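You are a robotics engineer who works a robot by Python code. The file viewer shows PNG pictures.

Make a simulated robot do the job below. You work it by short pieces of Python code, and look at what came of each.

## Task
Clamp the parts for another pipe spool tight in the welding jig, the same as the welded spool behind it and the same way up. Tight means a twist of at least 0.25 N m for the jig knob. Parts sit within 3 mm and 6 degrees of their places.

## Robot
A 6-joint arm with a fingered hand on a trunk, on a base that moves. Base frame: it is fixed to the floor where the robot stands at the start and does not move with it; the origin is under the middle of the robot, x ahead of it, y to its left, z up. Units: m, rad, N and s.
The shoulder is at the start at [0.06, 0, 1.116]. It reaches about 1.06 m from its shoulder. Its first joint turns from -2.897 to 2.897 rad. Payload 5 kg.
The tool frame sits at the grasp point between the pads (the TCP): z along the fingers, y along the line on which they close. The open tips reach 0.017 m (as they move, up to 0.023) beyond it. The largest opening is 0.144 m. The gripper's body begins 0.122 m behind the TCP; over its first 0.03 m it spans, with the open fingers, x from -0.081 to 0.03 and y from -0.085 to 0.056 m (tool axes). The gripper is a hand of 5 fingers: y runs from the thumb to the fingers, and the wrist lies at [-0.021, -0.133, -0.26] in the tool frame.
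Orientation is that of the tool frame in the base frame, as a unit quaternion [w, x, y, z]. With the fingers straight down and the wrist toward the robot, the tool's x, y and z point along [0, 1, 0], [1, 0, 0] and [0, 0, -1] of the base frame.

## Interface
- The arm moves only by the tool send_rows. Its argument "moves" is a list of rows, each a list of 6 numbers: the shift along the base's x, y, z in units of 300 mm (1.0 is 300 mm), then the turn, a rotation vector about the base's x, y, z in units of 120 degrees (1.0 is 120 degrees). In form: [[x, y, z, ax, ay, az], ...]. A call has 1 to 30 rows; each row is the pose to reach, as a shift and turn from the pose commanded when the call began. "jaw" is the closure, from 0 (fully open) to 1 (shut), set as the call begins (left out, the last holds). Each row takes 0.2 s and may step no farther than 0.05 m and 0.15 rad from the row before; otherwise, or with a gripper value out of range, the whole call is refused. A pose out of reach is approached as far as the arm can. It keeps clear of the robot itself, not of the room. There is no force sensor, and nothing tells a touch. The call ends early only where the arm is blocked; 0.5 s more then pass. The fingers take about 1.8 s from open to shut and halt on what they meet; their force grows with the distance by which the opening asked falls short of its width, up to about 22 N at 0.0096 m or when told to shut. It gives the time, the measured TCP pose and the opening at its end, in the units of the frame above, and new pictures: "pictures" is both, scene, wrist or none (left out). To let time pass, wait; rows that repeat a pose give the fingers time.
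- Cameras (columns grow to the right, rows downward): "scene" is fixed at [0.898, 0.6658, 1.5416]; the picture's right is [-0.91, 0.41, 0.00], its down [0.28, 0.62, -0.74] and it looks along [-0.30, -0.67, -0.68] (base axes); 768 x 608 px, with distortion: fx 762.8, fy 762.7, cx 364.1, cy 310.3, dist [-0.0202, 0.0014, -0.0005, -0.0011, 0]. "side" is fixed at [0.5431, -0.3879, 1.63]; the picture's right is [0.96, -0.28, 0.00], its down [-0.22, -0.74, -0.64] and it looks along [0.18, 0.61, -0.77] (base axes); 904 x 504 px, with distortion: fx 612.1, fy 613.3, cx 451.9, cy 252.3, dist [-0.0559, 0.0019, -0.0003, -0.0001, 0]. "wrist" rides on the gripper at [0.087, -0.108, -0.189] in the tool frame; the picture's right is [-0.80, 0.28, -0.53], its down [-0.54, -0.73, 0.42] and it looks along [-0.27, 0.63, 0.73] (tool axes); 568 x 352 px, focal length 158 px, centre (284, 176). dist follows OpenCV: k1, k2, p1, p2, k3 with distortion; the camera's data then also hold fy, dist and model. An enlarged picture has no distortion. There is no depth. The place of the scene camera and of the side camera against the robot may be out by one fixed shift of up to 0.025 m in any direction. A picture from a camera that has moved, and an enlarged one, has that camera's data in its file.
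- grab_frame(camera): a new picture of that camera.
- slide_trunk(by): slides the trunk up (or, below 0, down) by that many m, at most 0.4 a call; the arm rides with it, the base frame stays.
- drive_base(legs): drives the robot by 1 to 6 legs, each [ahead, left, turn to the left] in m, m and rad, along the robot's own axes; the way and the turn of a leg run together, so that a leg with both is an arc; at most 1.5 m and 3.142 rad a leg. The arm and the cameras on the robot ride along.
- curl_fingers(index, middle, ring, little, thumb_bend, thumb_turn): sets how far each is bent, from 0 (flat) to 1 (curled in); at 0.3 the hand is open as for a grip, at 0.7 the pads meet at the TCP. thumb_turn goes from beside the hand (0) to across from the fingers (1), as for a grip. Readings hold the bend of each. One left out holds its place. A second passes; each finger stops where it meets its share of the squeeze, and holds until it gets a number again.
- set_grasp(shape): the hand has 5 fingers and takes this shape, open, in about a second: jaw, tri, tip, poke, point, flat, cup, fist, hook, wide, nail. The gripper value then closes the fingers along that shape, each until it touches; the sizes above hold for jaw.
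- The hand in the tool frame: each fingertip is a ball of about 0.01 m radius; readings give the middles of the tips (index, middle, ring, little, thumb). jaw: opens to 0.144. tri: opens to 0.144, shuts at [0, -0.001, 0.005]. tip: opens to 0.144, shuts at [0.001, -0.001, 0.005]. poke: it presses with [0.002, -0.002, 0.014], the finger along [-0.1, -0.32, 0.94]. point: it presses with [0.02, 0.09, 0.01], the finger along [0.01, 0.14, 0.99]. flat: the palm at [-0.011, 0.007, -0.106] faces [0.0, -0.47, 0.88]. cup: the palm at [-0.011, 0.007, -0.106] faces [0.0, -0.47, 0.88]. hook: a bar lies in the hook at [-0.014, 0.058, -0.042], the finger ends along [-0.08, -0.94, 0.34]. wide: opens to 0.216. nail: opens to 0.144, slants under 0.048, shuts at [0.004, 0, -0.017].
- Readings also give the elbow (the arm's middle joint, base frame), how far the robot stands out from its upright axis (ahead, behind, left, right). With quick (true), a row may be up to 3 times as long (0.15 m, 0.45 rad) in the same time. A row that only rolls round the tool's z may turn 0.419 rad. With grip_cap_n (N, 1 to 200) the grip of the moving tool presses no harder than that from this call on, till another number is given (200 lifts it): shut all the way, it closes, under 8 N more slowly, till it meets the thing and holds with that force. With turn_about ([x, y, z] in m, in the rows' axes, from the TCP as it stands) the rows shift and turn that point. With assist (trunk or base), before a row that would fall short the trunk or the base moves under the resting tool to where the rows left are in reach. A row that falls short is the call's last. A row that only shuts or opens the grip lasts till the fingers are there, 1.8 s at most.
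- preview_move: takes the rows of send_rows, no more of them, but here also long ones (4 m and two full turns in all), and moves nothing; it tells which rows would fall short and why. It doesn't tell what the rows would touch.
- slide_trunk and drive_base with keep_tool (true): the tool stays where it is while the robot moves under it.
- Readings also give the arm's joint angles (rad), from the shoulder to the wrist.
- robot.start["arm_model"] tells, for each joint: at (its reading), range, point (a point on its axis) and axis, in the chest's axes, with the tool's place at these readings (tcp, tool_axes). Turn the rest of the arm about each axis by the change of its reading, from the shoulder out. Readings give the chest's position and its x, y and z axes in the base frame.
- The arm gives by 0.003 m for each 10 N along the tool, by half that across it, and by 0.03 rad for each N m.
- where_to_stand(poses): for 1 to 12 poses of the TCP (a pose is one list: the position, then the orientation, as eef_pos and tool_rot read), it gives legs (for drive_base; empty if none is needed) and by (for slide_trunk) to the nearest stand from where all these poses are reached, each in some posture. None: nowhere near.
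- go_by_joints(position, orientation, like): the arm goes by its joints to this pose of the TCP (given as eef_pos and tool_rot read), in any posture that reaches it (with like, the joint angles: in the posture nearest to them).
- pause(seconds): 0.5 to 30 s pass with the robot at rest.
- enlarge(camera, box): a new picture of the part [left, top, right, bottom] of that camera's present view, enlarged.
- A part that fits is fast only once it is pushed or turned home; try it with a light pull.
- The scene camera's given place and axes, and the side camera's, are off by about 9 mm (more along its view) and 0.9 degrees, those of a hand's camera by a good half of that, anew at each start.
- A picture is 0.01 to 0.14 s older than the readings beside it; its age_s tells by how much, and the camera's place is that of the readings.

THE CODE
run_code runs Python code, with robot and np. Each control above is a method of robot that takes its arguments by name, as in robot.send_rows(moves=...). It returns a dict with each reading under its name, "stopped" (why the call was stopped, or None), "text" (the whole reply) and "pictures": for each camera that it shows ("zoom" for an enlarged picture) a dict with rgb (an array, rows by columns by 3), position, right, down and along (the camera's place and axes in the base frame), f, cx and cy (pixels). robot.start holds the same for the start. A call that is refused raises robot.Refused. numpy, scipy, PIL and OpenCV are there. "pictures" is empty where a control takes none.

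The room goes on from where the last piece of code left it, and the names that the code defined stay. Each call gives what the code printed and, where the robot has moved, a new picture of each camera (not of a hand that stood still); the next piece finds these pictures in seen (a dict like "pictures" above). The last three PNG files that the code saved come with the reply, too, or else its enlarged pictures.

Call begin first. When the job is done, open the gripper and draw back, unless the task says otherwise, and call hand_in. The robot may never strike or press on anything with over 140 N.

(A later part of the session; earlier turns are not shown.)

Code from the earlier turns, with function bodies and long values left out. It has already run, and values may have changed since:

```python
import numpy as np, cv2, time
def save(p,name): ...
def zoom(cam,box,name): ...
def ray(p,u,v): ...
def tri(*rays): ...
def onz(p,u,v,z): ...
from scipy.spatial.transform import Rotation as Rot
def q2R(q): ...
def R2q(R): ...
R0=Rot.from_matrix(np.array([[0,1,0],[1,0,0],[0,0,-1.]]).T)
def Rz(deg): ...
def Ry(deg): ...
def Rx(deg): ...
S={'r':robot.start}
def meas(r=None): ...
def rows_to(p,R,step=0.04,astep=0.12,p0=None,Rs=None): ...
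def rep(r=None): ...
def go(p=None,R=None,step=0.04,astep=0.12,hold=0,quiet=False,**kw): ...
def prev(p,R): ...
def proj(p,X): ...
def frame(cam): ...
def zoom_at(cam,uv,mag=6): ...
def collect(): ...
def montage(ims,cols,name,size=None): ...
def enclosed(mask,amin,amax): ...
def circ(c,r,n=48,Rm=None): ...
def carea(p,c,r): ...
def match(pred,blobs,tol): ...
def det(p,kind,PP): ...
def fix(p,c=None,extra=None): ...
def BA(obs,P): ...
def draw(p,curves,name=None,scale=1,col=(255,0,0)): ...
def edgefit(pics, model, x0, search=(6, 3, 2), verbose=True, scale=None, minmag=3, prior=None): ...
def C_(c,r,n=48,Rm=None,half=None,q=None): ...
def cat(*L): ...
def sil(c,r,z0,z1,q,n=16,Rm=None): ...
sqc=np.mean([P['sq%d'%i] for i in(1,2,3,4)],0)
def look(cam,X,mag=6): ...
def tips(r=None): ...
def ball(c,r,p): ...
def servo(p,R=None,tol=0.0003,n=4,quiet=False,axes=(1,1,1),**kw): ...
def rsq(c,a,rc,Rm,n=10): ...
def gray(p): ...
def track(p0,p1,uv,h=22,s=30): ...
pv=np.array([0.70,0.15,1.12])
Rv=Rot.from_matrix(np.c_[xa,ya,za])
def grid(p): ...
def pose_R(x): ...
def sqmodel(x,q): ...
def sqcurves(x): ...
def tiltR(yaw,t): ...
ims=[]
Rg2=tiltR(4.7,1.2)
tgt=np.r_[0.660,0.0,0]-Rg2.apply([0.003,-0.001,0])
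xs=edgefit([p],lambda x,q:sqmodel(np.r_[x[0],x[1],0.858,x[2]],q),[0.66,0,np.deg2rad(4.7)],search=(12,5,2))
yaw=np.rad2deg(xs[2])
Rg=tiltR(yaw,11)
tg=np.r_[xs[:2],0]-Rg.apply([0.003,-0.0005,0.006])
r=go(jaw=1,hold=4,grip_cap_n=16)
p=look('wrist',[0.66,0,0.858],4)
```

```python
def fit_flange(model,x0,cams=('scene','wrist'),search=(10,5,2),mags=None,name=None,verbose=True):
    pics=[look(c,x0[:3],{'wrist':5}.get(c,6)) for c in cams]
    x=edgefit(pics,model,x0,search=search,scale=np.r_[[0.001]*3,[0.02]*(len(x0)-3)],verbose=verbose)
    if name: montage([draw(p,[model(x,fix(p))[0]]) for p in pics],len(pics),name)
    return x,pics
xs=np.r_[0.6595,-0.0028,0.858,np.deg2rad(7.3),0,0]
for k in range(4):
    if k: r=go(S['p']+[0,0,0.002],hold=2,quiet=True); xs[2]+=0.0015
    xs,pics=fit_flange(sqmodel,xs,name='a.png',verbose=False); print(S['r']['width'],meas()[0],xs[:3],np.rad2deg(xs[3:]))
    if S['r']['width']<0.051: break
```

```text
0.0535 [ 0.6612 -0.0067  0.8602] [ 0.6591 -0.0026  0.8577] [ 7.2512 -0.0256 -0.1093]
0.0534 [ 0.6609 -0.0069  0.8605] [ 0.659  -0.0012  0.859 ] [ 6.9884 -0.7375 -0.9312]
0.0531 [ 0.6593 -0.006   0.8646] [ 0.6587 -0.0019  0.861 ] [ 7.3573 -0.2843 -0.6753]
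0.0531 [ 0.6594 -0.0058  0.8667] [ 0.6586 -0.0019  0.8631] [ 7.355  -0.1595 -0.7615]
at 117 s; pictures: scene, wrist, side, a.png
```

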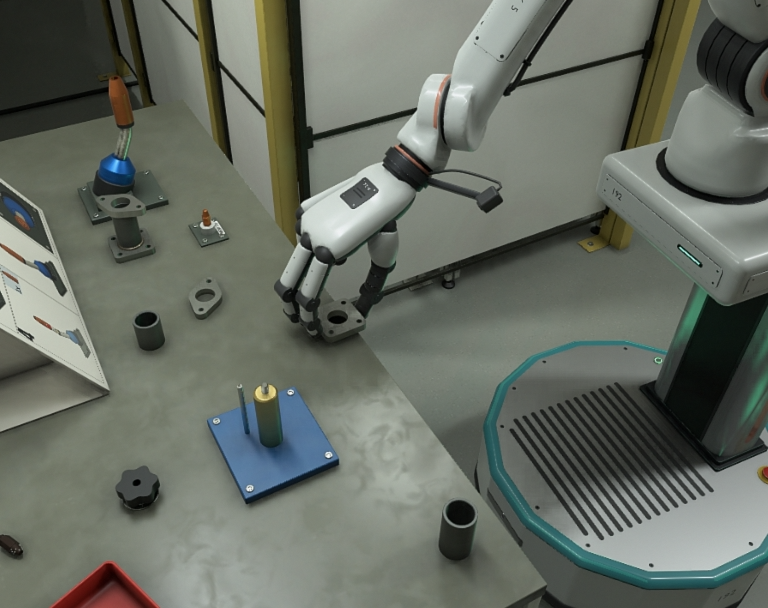

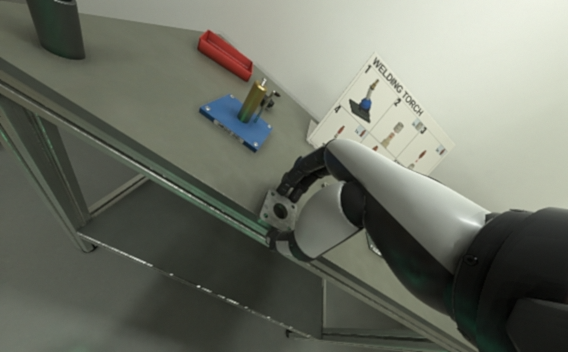

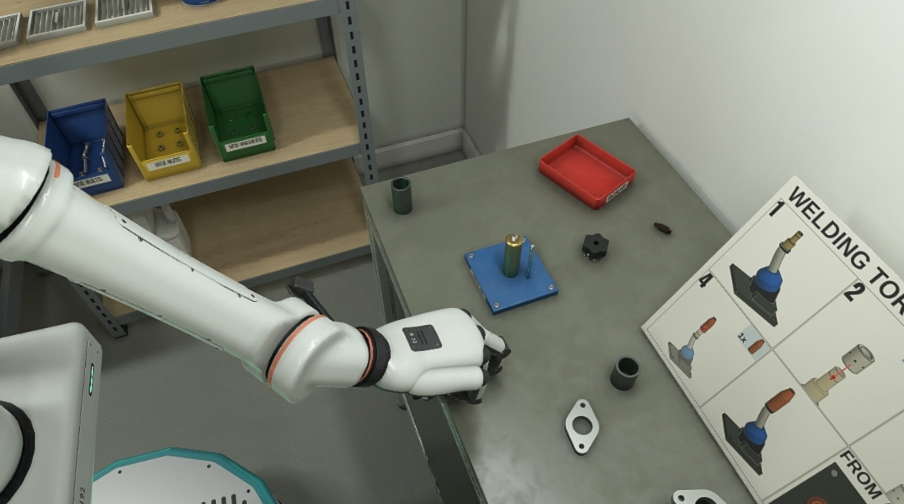

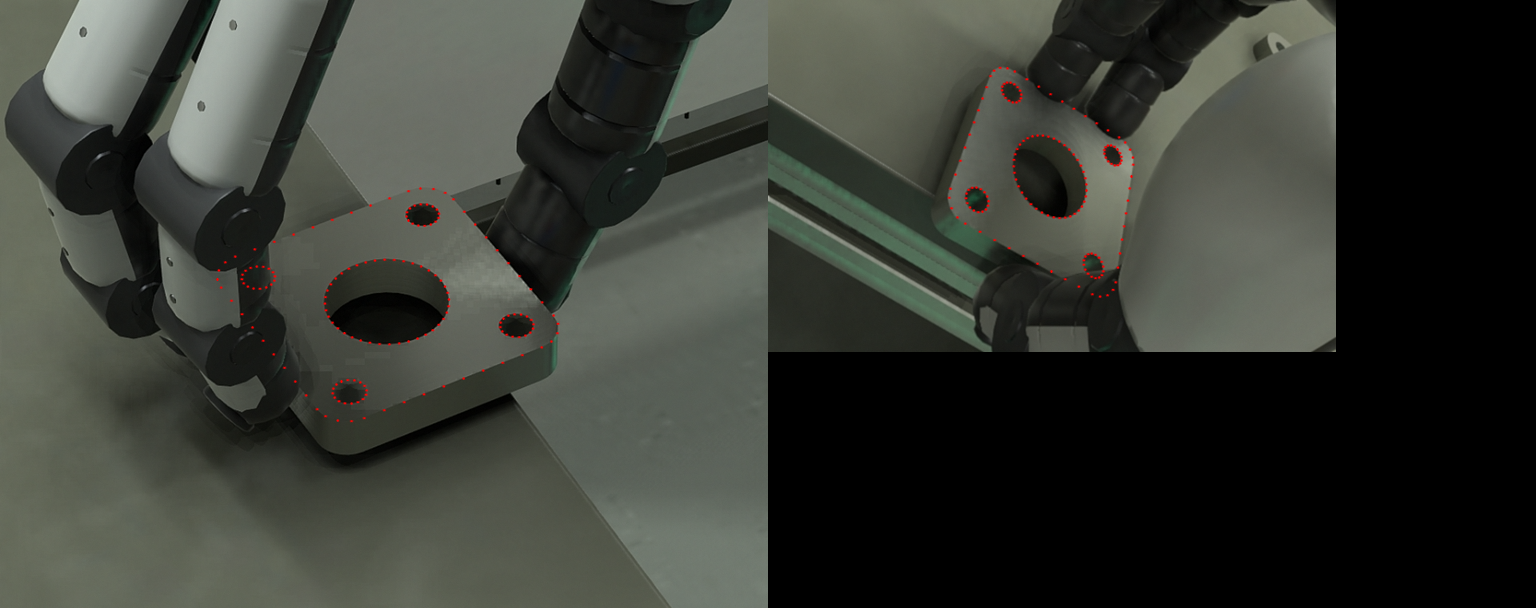

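```python
def hold_rel(x):
    p,R=meas(); S['rel']=(R.inv().apply(x[:3]-p),R.inv()*pose_R(x))
def to_x(c,Rm):
    z=Rm.apply([0,0,1.]); a=np.cross([0,0,1.],z); n=np.linalg.norm(a); rv=a/n*np.arcsin(min(1,n)) if n>1e-9 else np.zeros(3)
    yaw=(Rot.from_rotvec(rv).inv()*Rm).as_rotvec()[2]; return np.r_[c,yaw,rv[:2]]
def pred_x():
    p,R=meas(); return to_x(p+R.apply(S['rel'][0]),R*S['rel'][1])
def showx(x,tag=''): print(tag,np.round(x[:3],4),'yaw,tilt',np.round(np.rad2deg(x[3:]),2),'w',S['r']['width'])
hold_rel(xs); print(S['rel'][0])
go(S['p']+[0,0,0.018],step=0.006,quiet=True); go(S['p']+[0.04,0.0,0],step=0.01,hold=2,quiet=True)
for k in range(2):
    x0=pred_x(); xs,pics=fit_flange(sqmodel,x0,name='a.png',verbose=False); showx(x0,'pred'); showx(xs,'fit '); 
    if k==0: S['r']=robot.pause(seconds=5)
hold_rel(xs); print(S['rel'][0])
```

```text
[ 0.004  -0.001   0.0035]
pred [ 0.6987 -0.0025  0.8795] yaw,tilt [ 7.35 -0.24 -0.85] w 0.0
fit  [ 0.6992 -0.004   0.8787] yaw,tilt [ 9.79  0.54 -3.06] w 0.0
pred [ 0.6987 -0.0025  0.8796] yaw,tilt [ 7.35 -0.24 -0.85] w 0.0
fit  [ 0.6986 -0.0033  0.8796] yaw,tilt [ 4.9  -1.59  3.18] w 0.0
[ 0.0032 -0.0012  0.0034]
at 125 s; pictures: scene, wrist, side, a.png
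```

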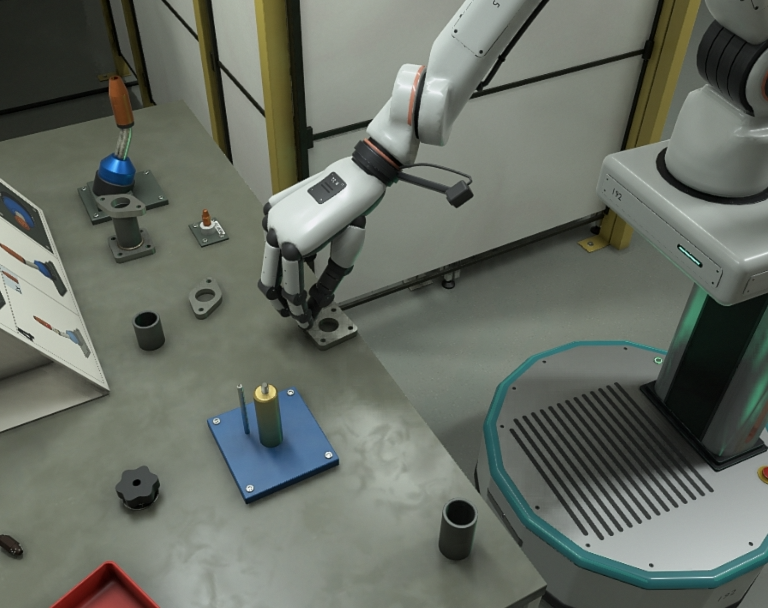

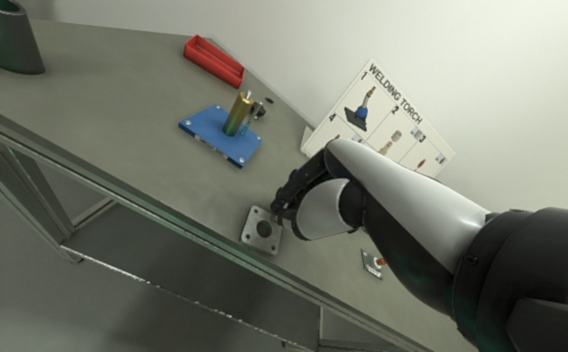

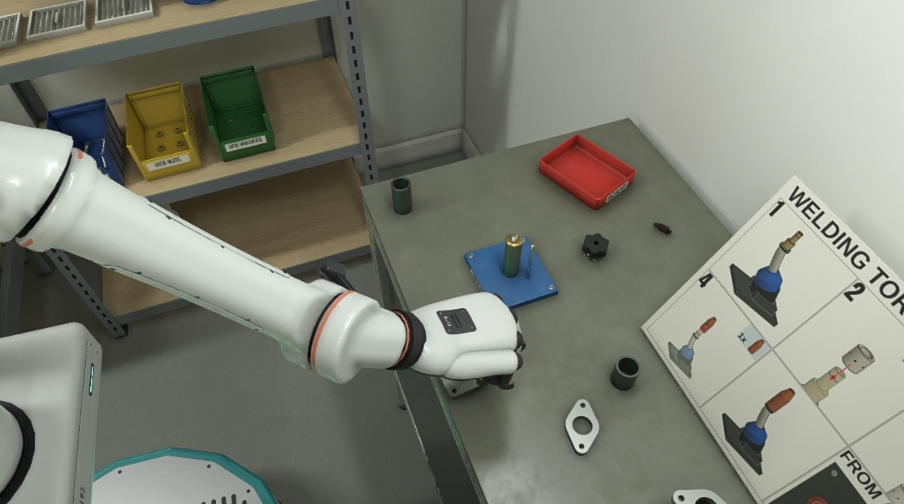

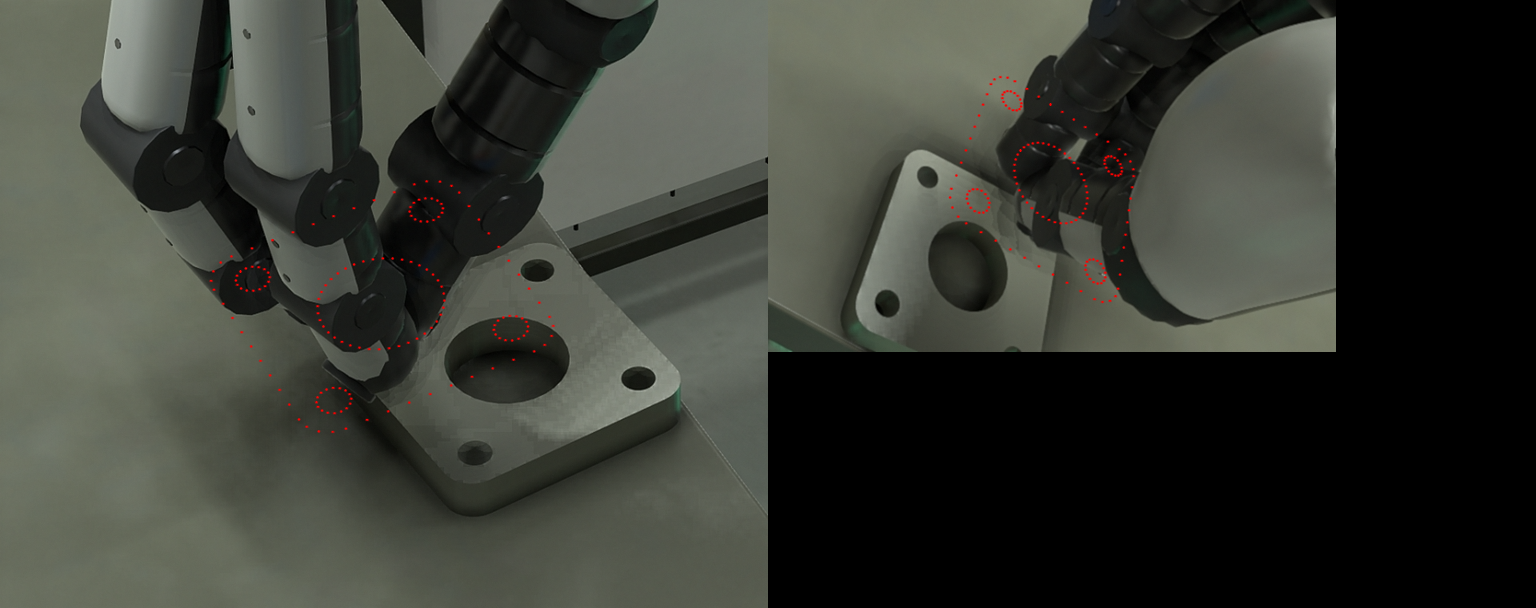

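```python
go(S['p']+[0,0,0.06],quiet=True); go([0.69,0.05,1.08],jaw=0.3,quiet=True)
go(pv,Rv,hold=2)
def curl(**kw):
    S['r']=robot.curl_fingers(**kw); return S['r']
def grid2():
    c,R=meas(); return [c+R.apply([[0.006,y,z] for y in np.arange(-0.03,0.0901,0.005)]) for z in(0,0.01,0.02)]
ims=[]
for f,t in ((0.25,0.85),(0.3,0.78),(0.36,0.72),(0.42,0.66)):
    r=curl(index=f,middle=f,thumb_bend=t); S['r']=r=robot.pause(seconds=1); print(f,t,r['width'],r['bend'],r['fingertips'])
    c,R=meas(); p=look('scene',c+R.apply([0,0.032,-0.015]),4.5); ims.append(draw(p,grid2()))
montage(ims,2,'a.png')
```

```text
t 129.5 pos [0.7011 0.1498 1.12  ] err mm [ 1.1 -0.2  0. ] rot err deg [-0.16 -0.01 -0.34] w 0.102 stop None
0.25 0.85 0.042 [0.33, 0.25, 0.95, 0.96, 0.86, 1.0] [[0.0091, 0.0799, 0.0046], [-0.0155, 0.0945, 0.0038], [-0.0363, -0.01, -0.0779], [-0.0522, -0.0101, -0.0882], [0.0125, 0.0266, -0.0158]]
0.3 0.78 0.0542 [0.31, 0.3, 0.95, 0.96, 0.8, 1.0] [[0.0072, 0.0802, 0.006], [-0.0157, 0.0822, 0.006], [-0.0363, -0.01, -0.0779], [-0.0522, -0.0101, -0.0882], [0.0101, 0.0112, -0.0057]]
0.36 0.72 0.0595 [0.36, 0.36, 0.95, 0.96, 0.74, 1.0] [[0.0093, 0.0713, 0.0063], [-0.0148, 0.0724, 0.006], [-0.0363, -0.01, -0.0779], [-0.0522, -0.0101, -0.0882], [0.0071, -0.0033, 0.0007]]
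0.42 0.66 0.0634 [0.42, 0.42, 0.95, 0.96, 0.66, 1.0] [[0.0095, 0.0603, 0.0061], [-0.0151, 0.0611, 0.0059], [-0.0363, -0.01, -0.0779], [-0.0522, -0.0101, -0.0882], [0.0055, -0.018, 0.0043]]
at 138 s; pictures: scene, wrist, side, a.png
```

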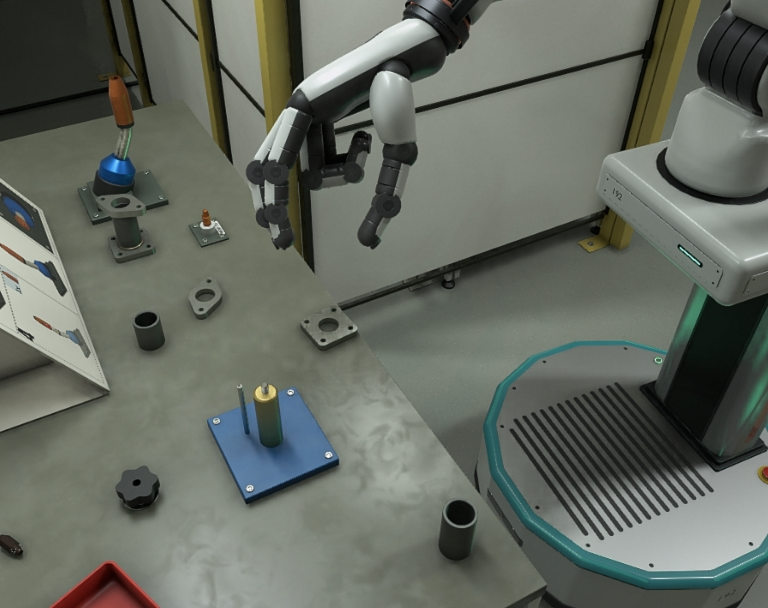

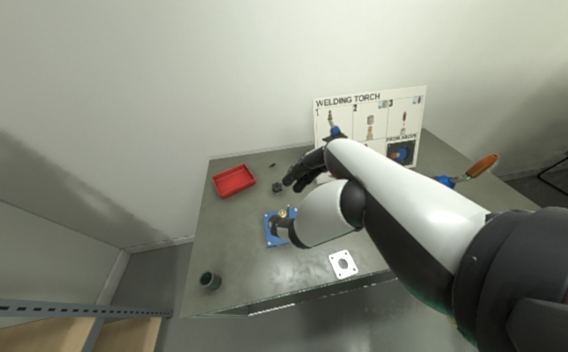

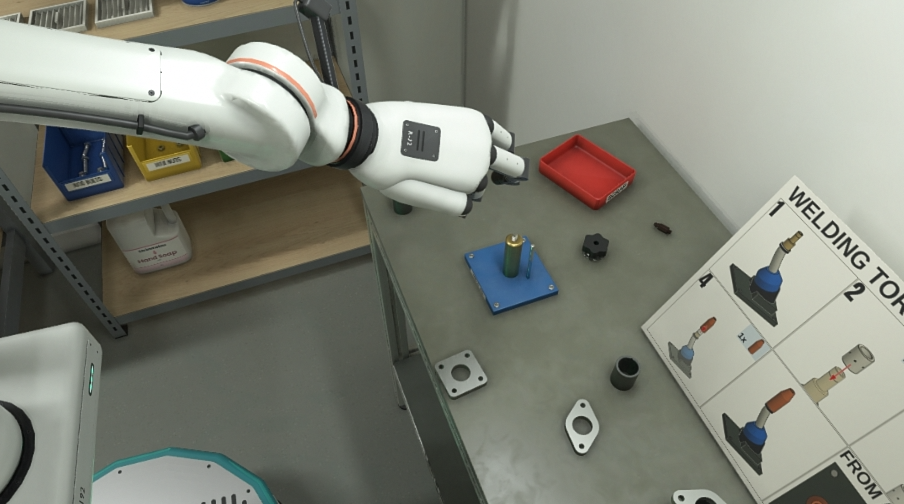

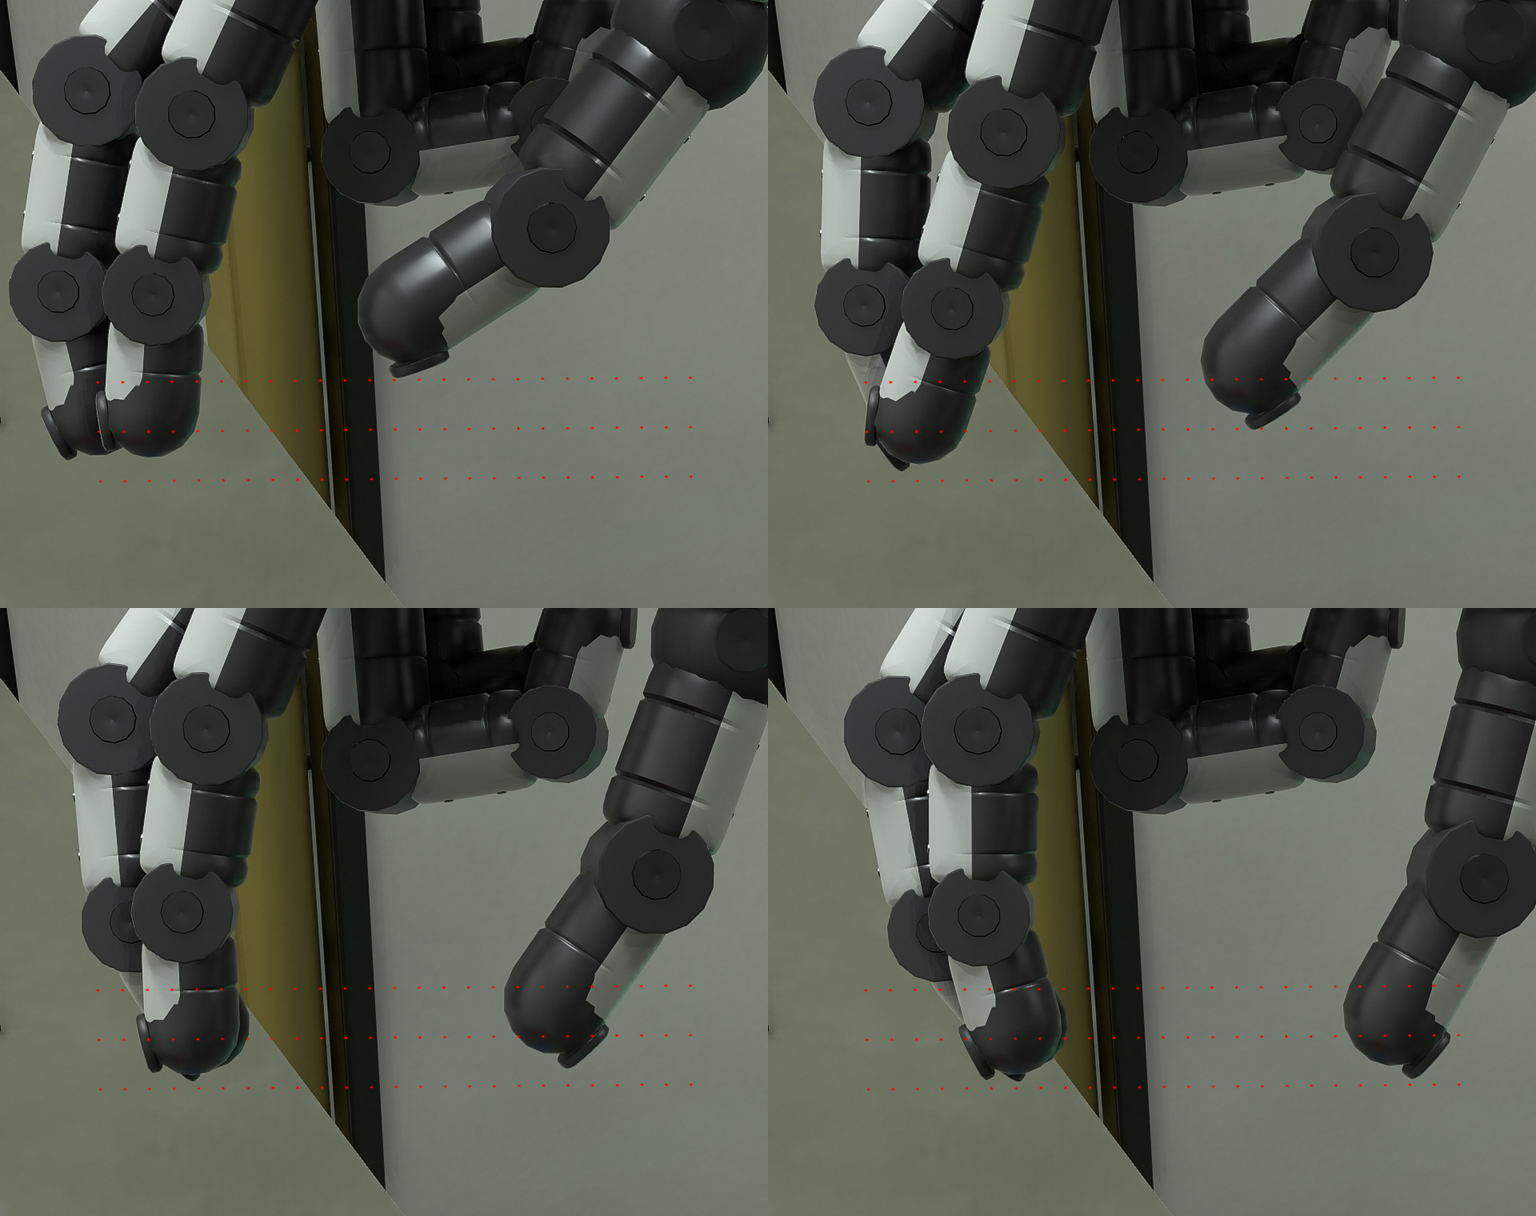

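```python
r=curl(index=0.39,middle=0.39,thumb_bend=0.6); r=S['r']=robot.pause(seconds=0.5); print(r['width'],r['fingertips'])
xs,pics=fit_flange(lambda x,q:sqmodel(np.r_[x[0],x[1],x[2],x[3]],q),np.r_[onz(fix(pics[0]),507,360,0.858),np.deg2rad(10)],cams=('scene','side'),search=(15,8,4,2),name='a.png'); showx(xs)
def handR(yaw,t,roll): return Rz(yaw)*Ry(-t)*Rx(-roll)*R0
IDX=np.array([0.009,0.066,0.008])
yaw=np.rad2deg(xs[3]); Rg=handR(yaw,9,5)
ib=np.r_[xs[:2],0.848+0.0095]+Rz(yaw).apply([0.029+0.009+0.005,0.005,0])
tg=ib-Rg.apply(IDX); print(tg,prev(tg,Rg))
go(tg+[0,0,0.15],Rg,quiet=True); go(tg+[0,0,0.02],hold=1)
go(tg+[0,0,0.005],step=0.005,hold=1)
p=look('scene',xs[:3]); save(p,'b.png')
```

```text
0.0796 [[0.0082, 0.0645, 0.0056], [-0.0151, 0.0648, 0.0056], [-0.0363, -0.01, -0.0779], [-0.0522, -0.0101, -0.0882], [0.0042, -0.028, 0.0047]]
  fit n 308 med 0.24 inl 0.98
 [0.6729 0.0019 0.8579] yaw,tilt [10.23] w 0.0796
[ 0.6503 -0.0055  0.8558] every row is in reach
fingertips at the last pose, as now bent (base frame): [[0.713, 0.013, 0.86], [0.718, -0.01, 0.862], [0.633, -0.039, 0.934], [0.633, -0.054, 0.945], [0.622, -0.008, 0.847]]
t 143.3 pos [ 0.6498 -0.0055  0.8766] err mm [-0.5 -0.   0.8] rot err deg [-0.03 -0.02 -0.23] w 0.0799 stop None
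t 144.3 pos [ 0.6515 -0.0062  0.8606] err mm [ 1.2 -0.7 -0.2] rot err deg [-0.03 -0.02 -0.23] w 0.0799 stop None
at 144 s; pictures: scene, wrist, side, a.png, b.png
```

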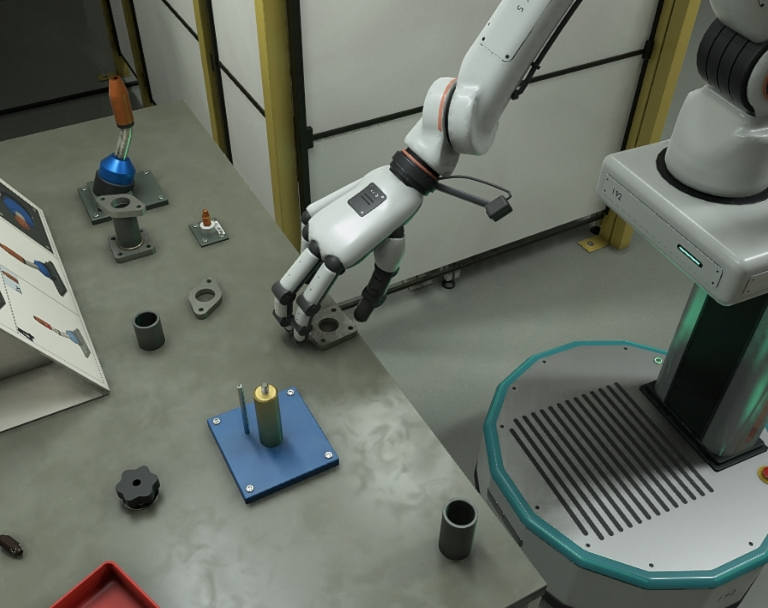

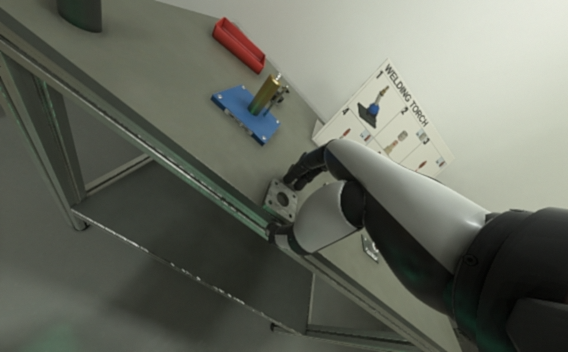

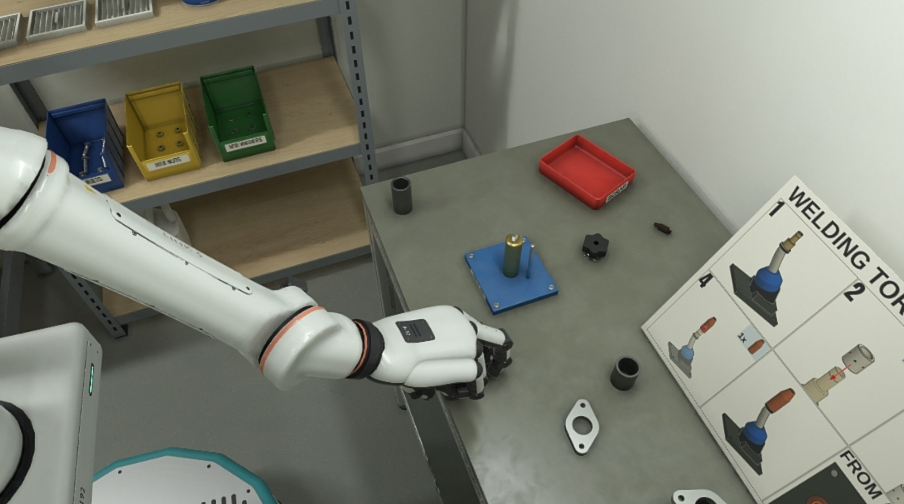

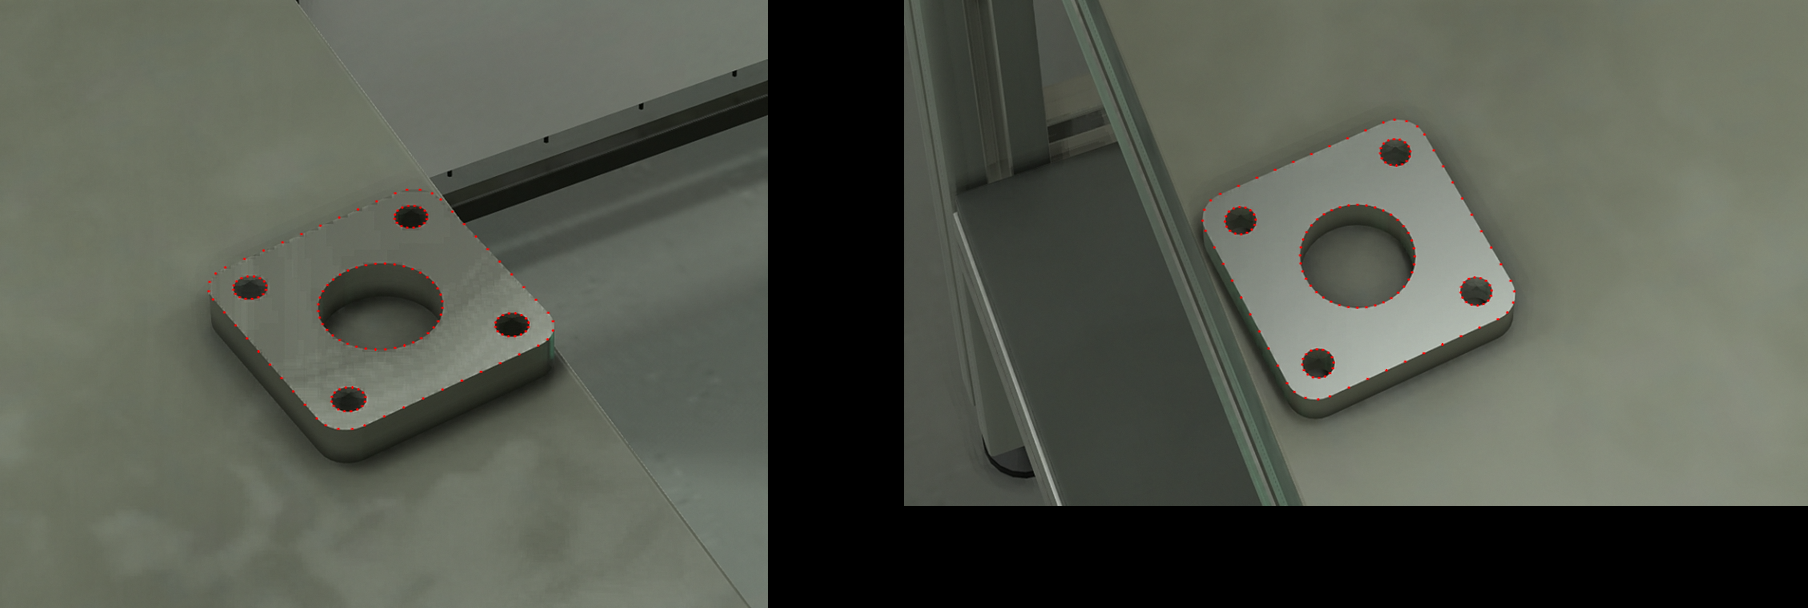

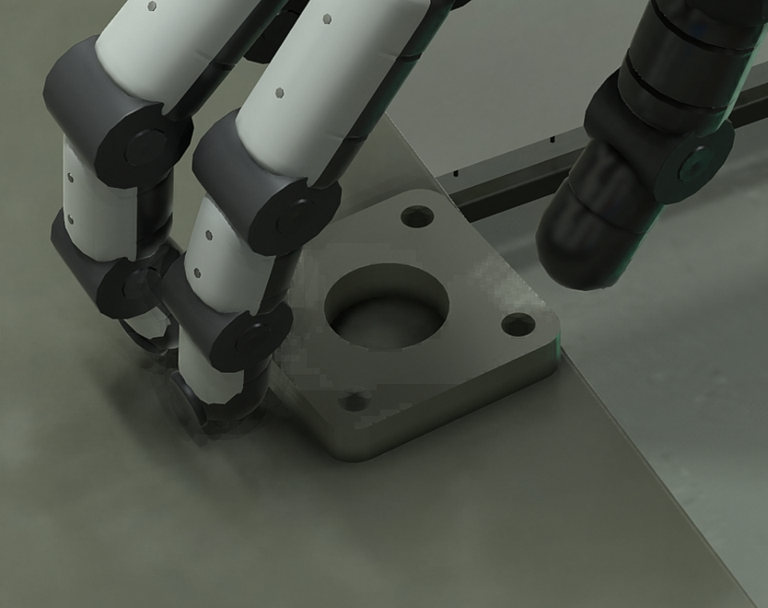

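```python
ref=look('scene',xs[:3])
for k in range(8):
    go(S['p']+[0,0,-0.001],hold=1,quiet=True); p=look('scene',xs[:3])
    print(k,S['p'][2].round(4),meas()[0],'idx',track(ref,p,(215,395)),'mid',track(ref,p,(140,300)),'thumb',track(ref,p,(690,160)))
    if meas()[0][2]-S['p'][2]>0.0017: break
save(p,'a.png')
```

```text
0 0.8598 [ 0.6504 -0.0068  0.8594] idx [2.85 4.43 1.  ] mid [3.07 4.31 0.99] thumb [3.11 4.48 0.96]
1 0.8588 [ 0.6504 -0.0069  0.8594] idx [2.99 3.96 1.  ] mid [2.83 3.85 1.  ] thumb [2.78 3.96 0.98]
2 0.8578 [ 0.651  -0.0047  0.8586] idx [ 2.76 10.72  1.  ] mid [ 2.47 10.87  0.99] thumb [ 2.04 10.18  0.98]
3 0.8568 [ 0.6508 -0.0061  0.8576] idx [ 2.14 12.71  1.  ] mid [ 2.01 13.01  1.  ] thumb [ 0.16 11.8   0.97]
4 0.8558 [ 0.6501 -0.0069  0.857 ] idx [ 3.51 14.95  1.  ] mid [ 3.69 15.26  0.99] thumb [ 1.44 14.3   0.97]
5 0.8548 [ 0.6511 -0.0066  0.8561] idx [ 1.87 19.05  1.  ] mid [ 2.99 15.89  1.  ] thumb [ 3.45 18.34  0.96]
6 0.8538 [ 0.6511 -0.0062  0.8564] idx [ 7.37 14.76  0.99] mid [ 7.45 18.11  0.99] thumb [ 3.59 17.93  0.97]
at 150 s; pictures: scene, wrist, side, a.png
```

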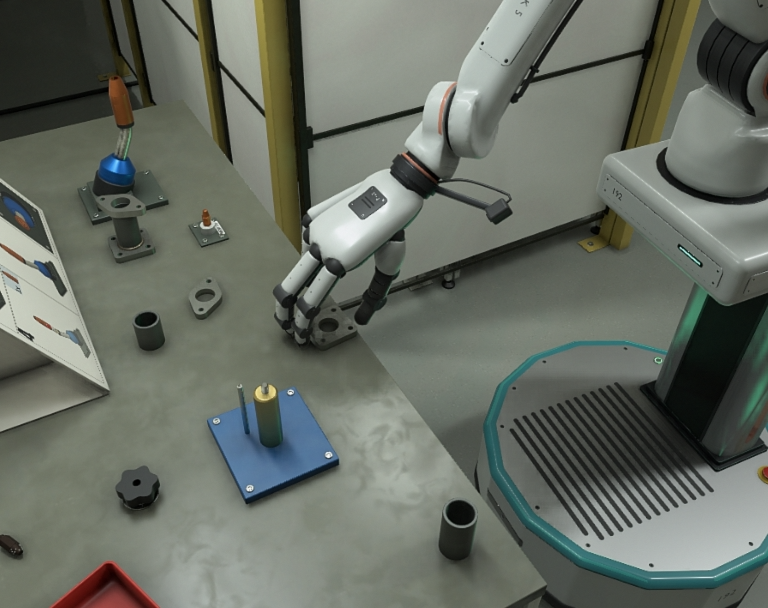

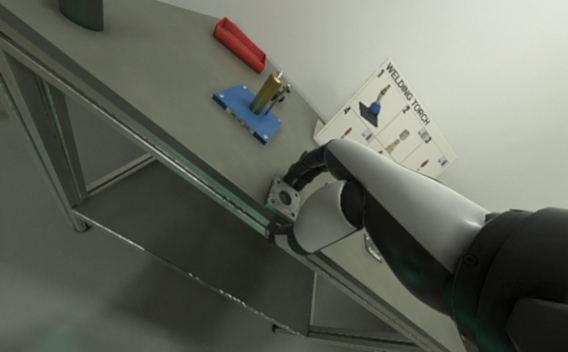

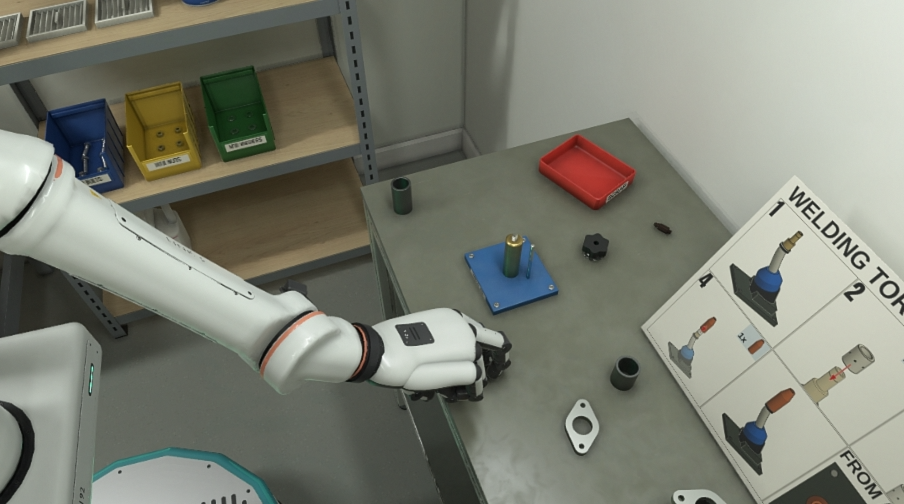

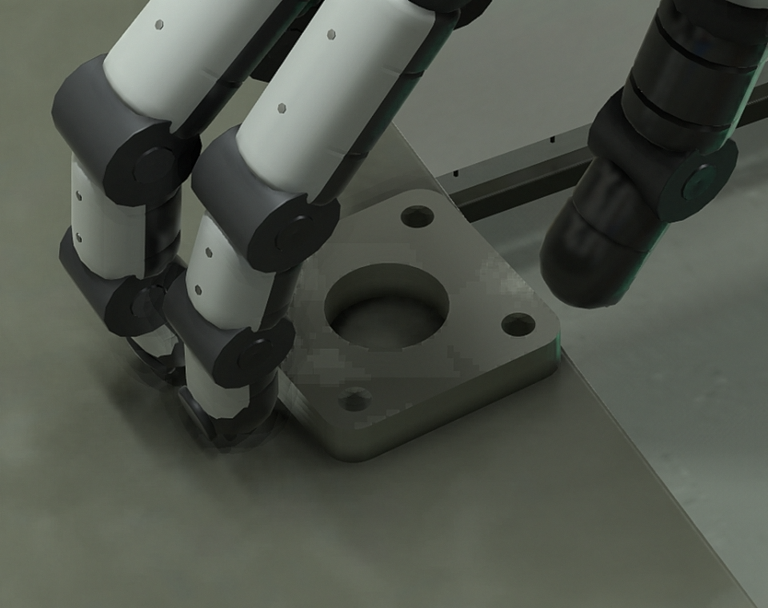

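```python
go(S['p']+[0,0,0.003],hold=1,quiet=True)
go(S['p']+Rz(yaw).apply([-0.016,0,0]),step=0.003,hold=1)
go(S['p']+[0,0,-0.0013],hold=1)
xs,pics=fit_flange(sqmodel,np.r_[0.662,0.0,0.858,np.deg2rad(10),0,0],search=(15,8,4,2),name='a.png'); showx(xs)
r=curl(thumb_bend=0.66); print(r['width'],r['bend'],np.array(r['fingertips'])[[0,1,4]].tolist())
p=look('scene',xs[:3]); save(p,'b.png')
```

```text
t 152.3 pos [ 0.6367 -0.0096  0.8567] err mm [ 2.1 -1.3 -0.1] rot err deg [ 0.25  0.34 -0.05] w 0.0785 stop None
t 153.2 pos [ 0.6352 -0.0099  0.8552] err mm [ 0.6 -1.6 -0.3] rot err deg [ 0.25  0.34 -0.05] w 0.0804 stop None
  fit n 276 med 0.26 inl 0.96
 [0.6596 0.0003 0.8581] yaw,tilt [ 7.22 -0.03  0.11] w 0.0804
0.0683 [0.39, 0.39, 0.95, 0.96, 0.67, 0.99] [[0.0084, 0.0659, 0.006], [-0.0158, 0.0668, 0.0045], [0.005, -0.0167, 0.0042]]
at 154 s; pictures: scene, wrist, side, a.png, b.png
```

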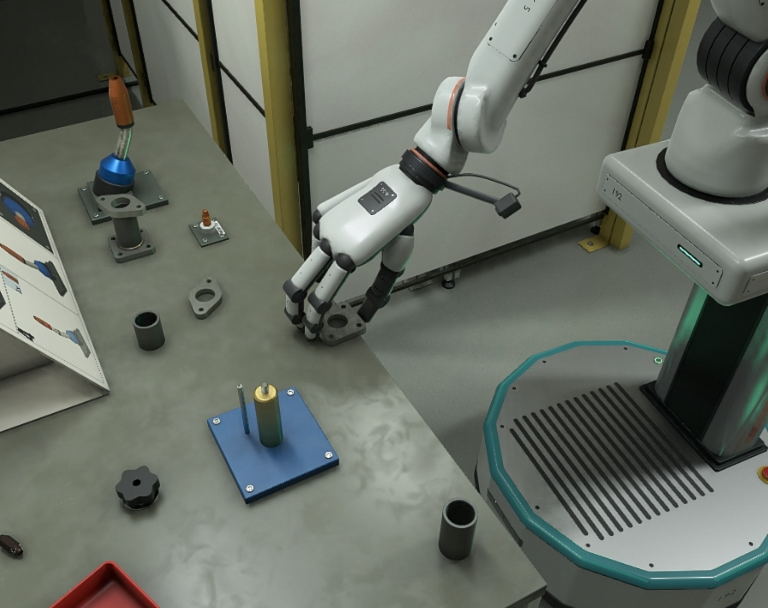

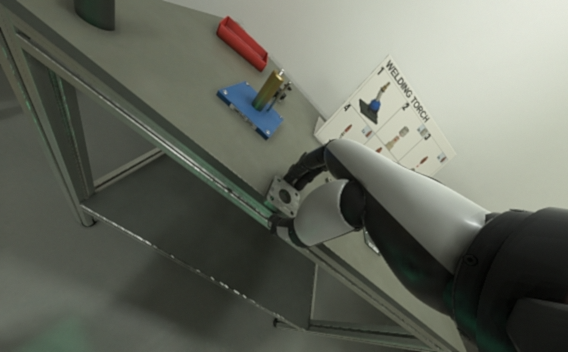

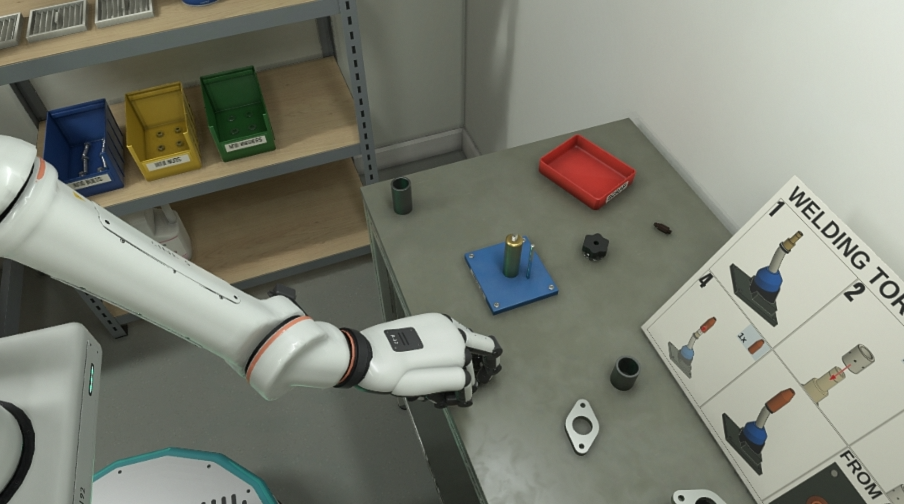

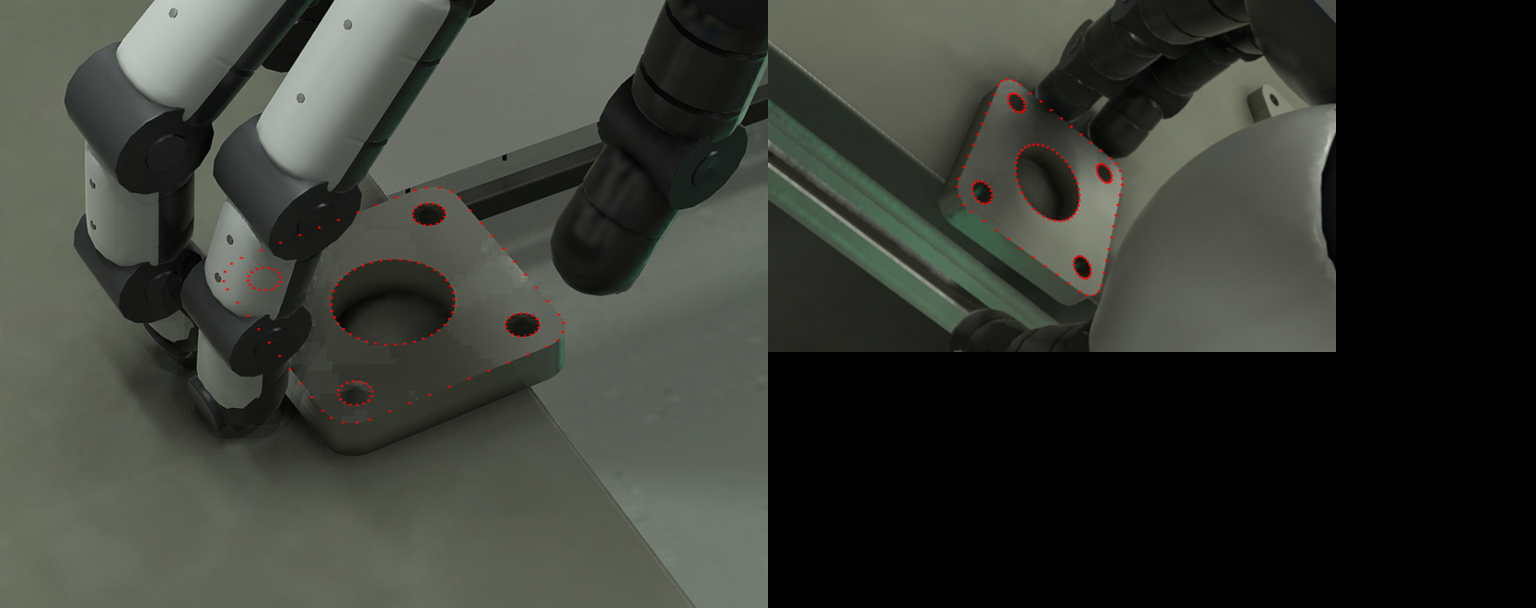

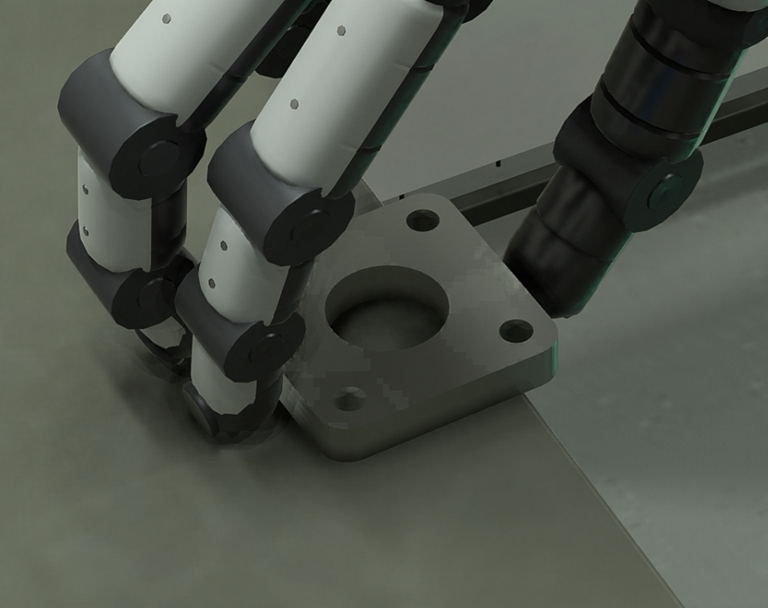

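```python
go(S['p']+[0,0,-0.0012],hold=1)
def ft(r=None):
    r=r or S['r']; print('w',r['width'],r['bend'],np.array(r['fingertips'])[[0,1,4]].tolist())
r=curl(thumb_bend=0.9); ft()
S['r']=robot.pause(seconds=1); ft(); rep()
xs,pics=fit_flange(sqmodel,xs,search=(10,4,2)); showx(xs); save(pics[0],'a.png'); save(pics[1],'b.png')
```

```text
t 155.0 pos [ 0.6362 -0.0097  0.8563] err mm [ 1.6 -1.4  2. ] rot err deg [ 0.19  0.09 -0.05] w 0.0683 stop None
w 0.0598 [0.35, 0.35, 0.95, 0.96, 0.77, 1.0] [[0.0086, 0.075, 0.0042], [-0.0157, 0.0722, 0.0048], [0.0072, 0.0005, -0.0026]]
w 0.06 [0.35, 0.35, 0.95, 0.96, 0.79, 1.0] [[0.0086, 0.075, 0.0042], [-0.0157, 0.0722, 0.0048], [0.007, 0.0015, -0.0044]]
t 157.1 pos [ 0.6347 -0.0092  0.8548] err mm [ 0.1 -0.9  0.5] rot err deg [ 0.18  0.25 -0.06] w 0.06 stop None
  fit n 96 med 0.73 inl 0.58
 [0.661  0.0004 0.8597] yaw,tilt [7.38 0.66 1.56] w 0.06
at 157 s; pictures: scene, wrist, side, a.png, b.png
```

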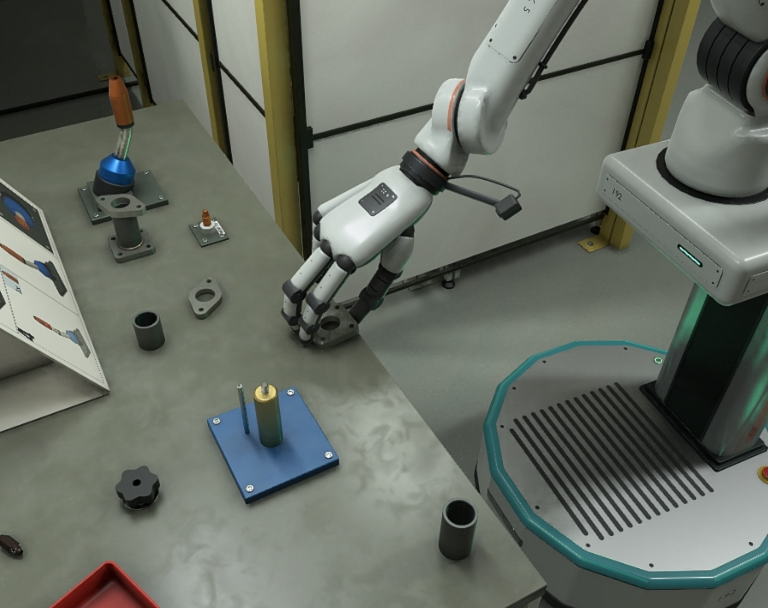

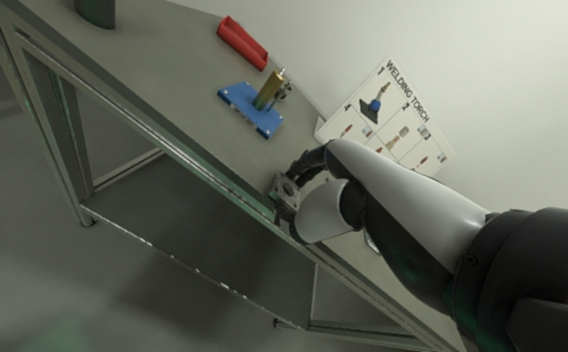

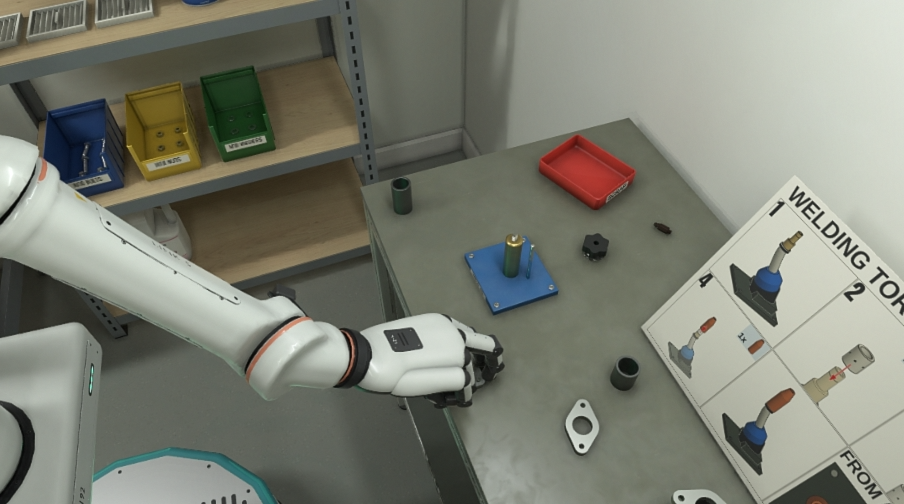

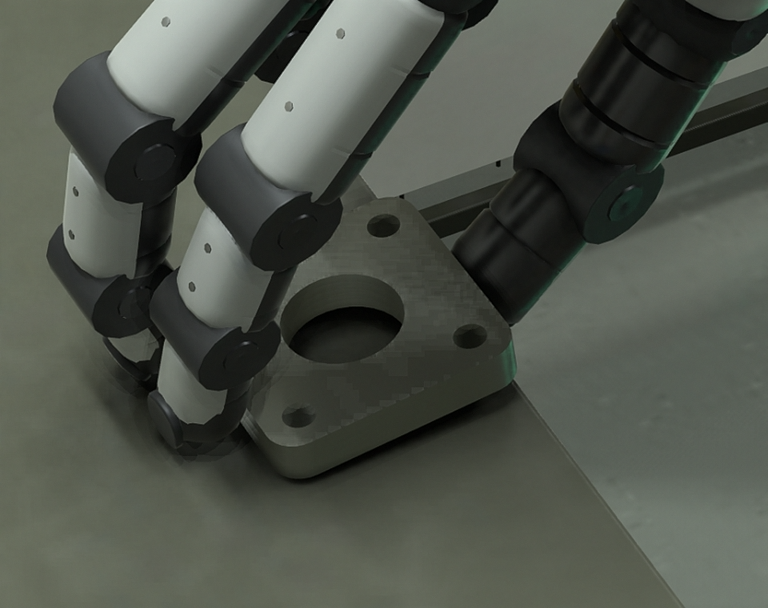

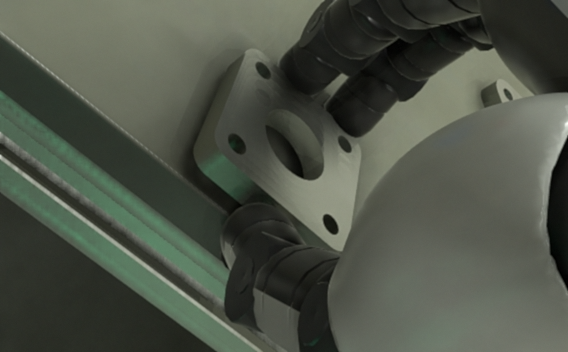

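```python
r=curl(thumb_bend=0.74); ft()
r=curl(thumb_bend=0.69); ft()
r=curl(thumb_bend=0.665); ft(); rep()
xs,pics=fit_flange(sqmodel,np.r_[0.661,0.0,0.858,np.deg2rad(7),0,0],search=(15,8,4,2),name='a.png'); showx(xs)
p_,R_=meas(); print('in tool',R_.inv().apply(xs[:3]-p_))
```

```text
w 0.0736 [0.35, 0.35, 0.95, 0.96, 0.67, 1.0] [[0.0086, 0.075, 0.0042], [-0.0157, 0.0722, 0.0048], [0.0037, -0.0129, 0.0019]]
w 0.0709 [0.35, 0.35, 0.95, 0.96, 0.68, 1.0] [[0.0086, 0.075, 0.0042], [-0.0157, 0.0722, 0.0048], [0.002, -0.0101, 0.0023]]
w 0.0773 [0.35, 0.35, 0.95, 0.96, 0.66, 1.0] [[0.0086, 0.075, 0.0042], [-0.0157, 0.0722, 0.0048], [0.0029, -0.0168, 0.0027]]
t 159.9 pos [ 0.6347 -0.009   0.8548] err mm [ 0.1 -0.7  0.5] rot err deg [ 0.34  0.26 -0.12] w 0.0773 stop None
  fit n 120 med 0.77 inl 0.58
 [0.6625 0.001  0.8575] yaw,tilt [ 8.48  0.33 -2.57] w 0.0773
in tool [0.0051 0.0292 0.0014]
at 160 s; pictures: scene, wrist, side, a.png
```

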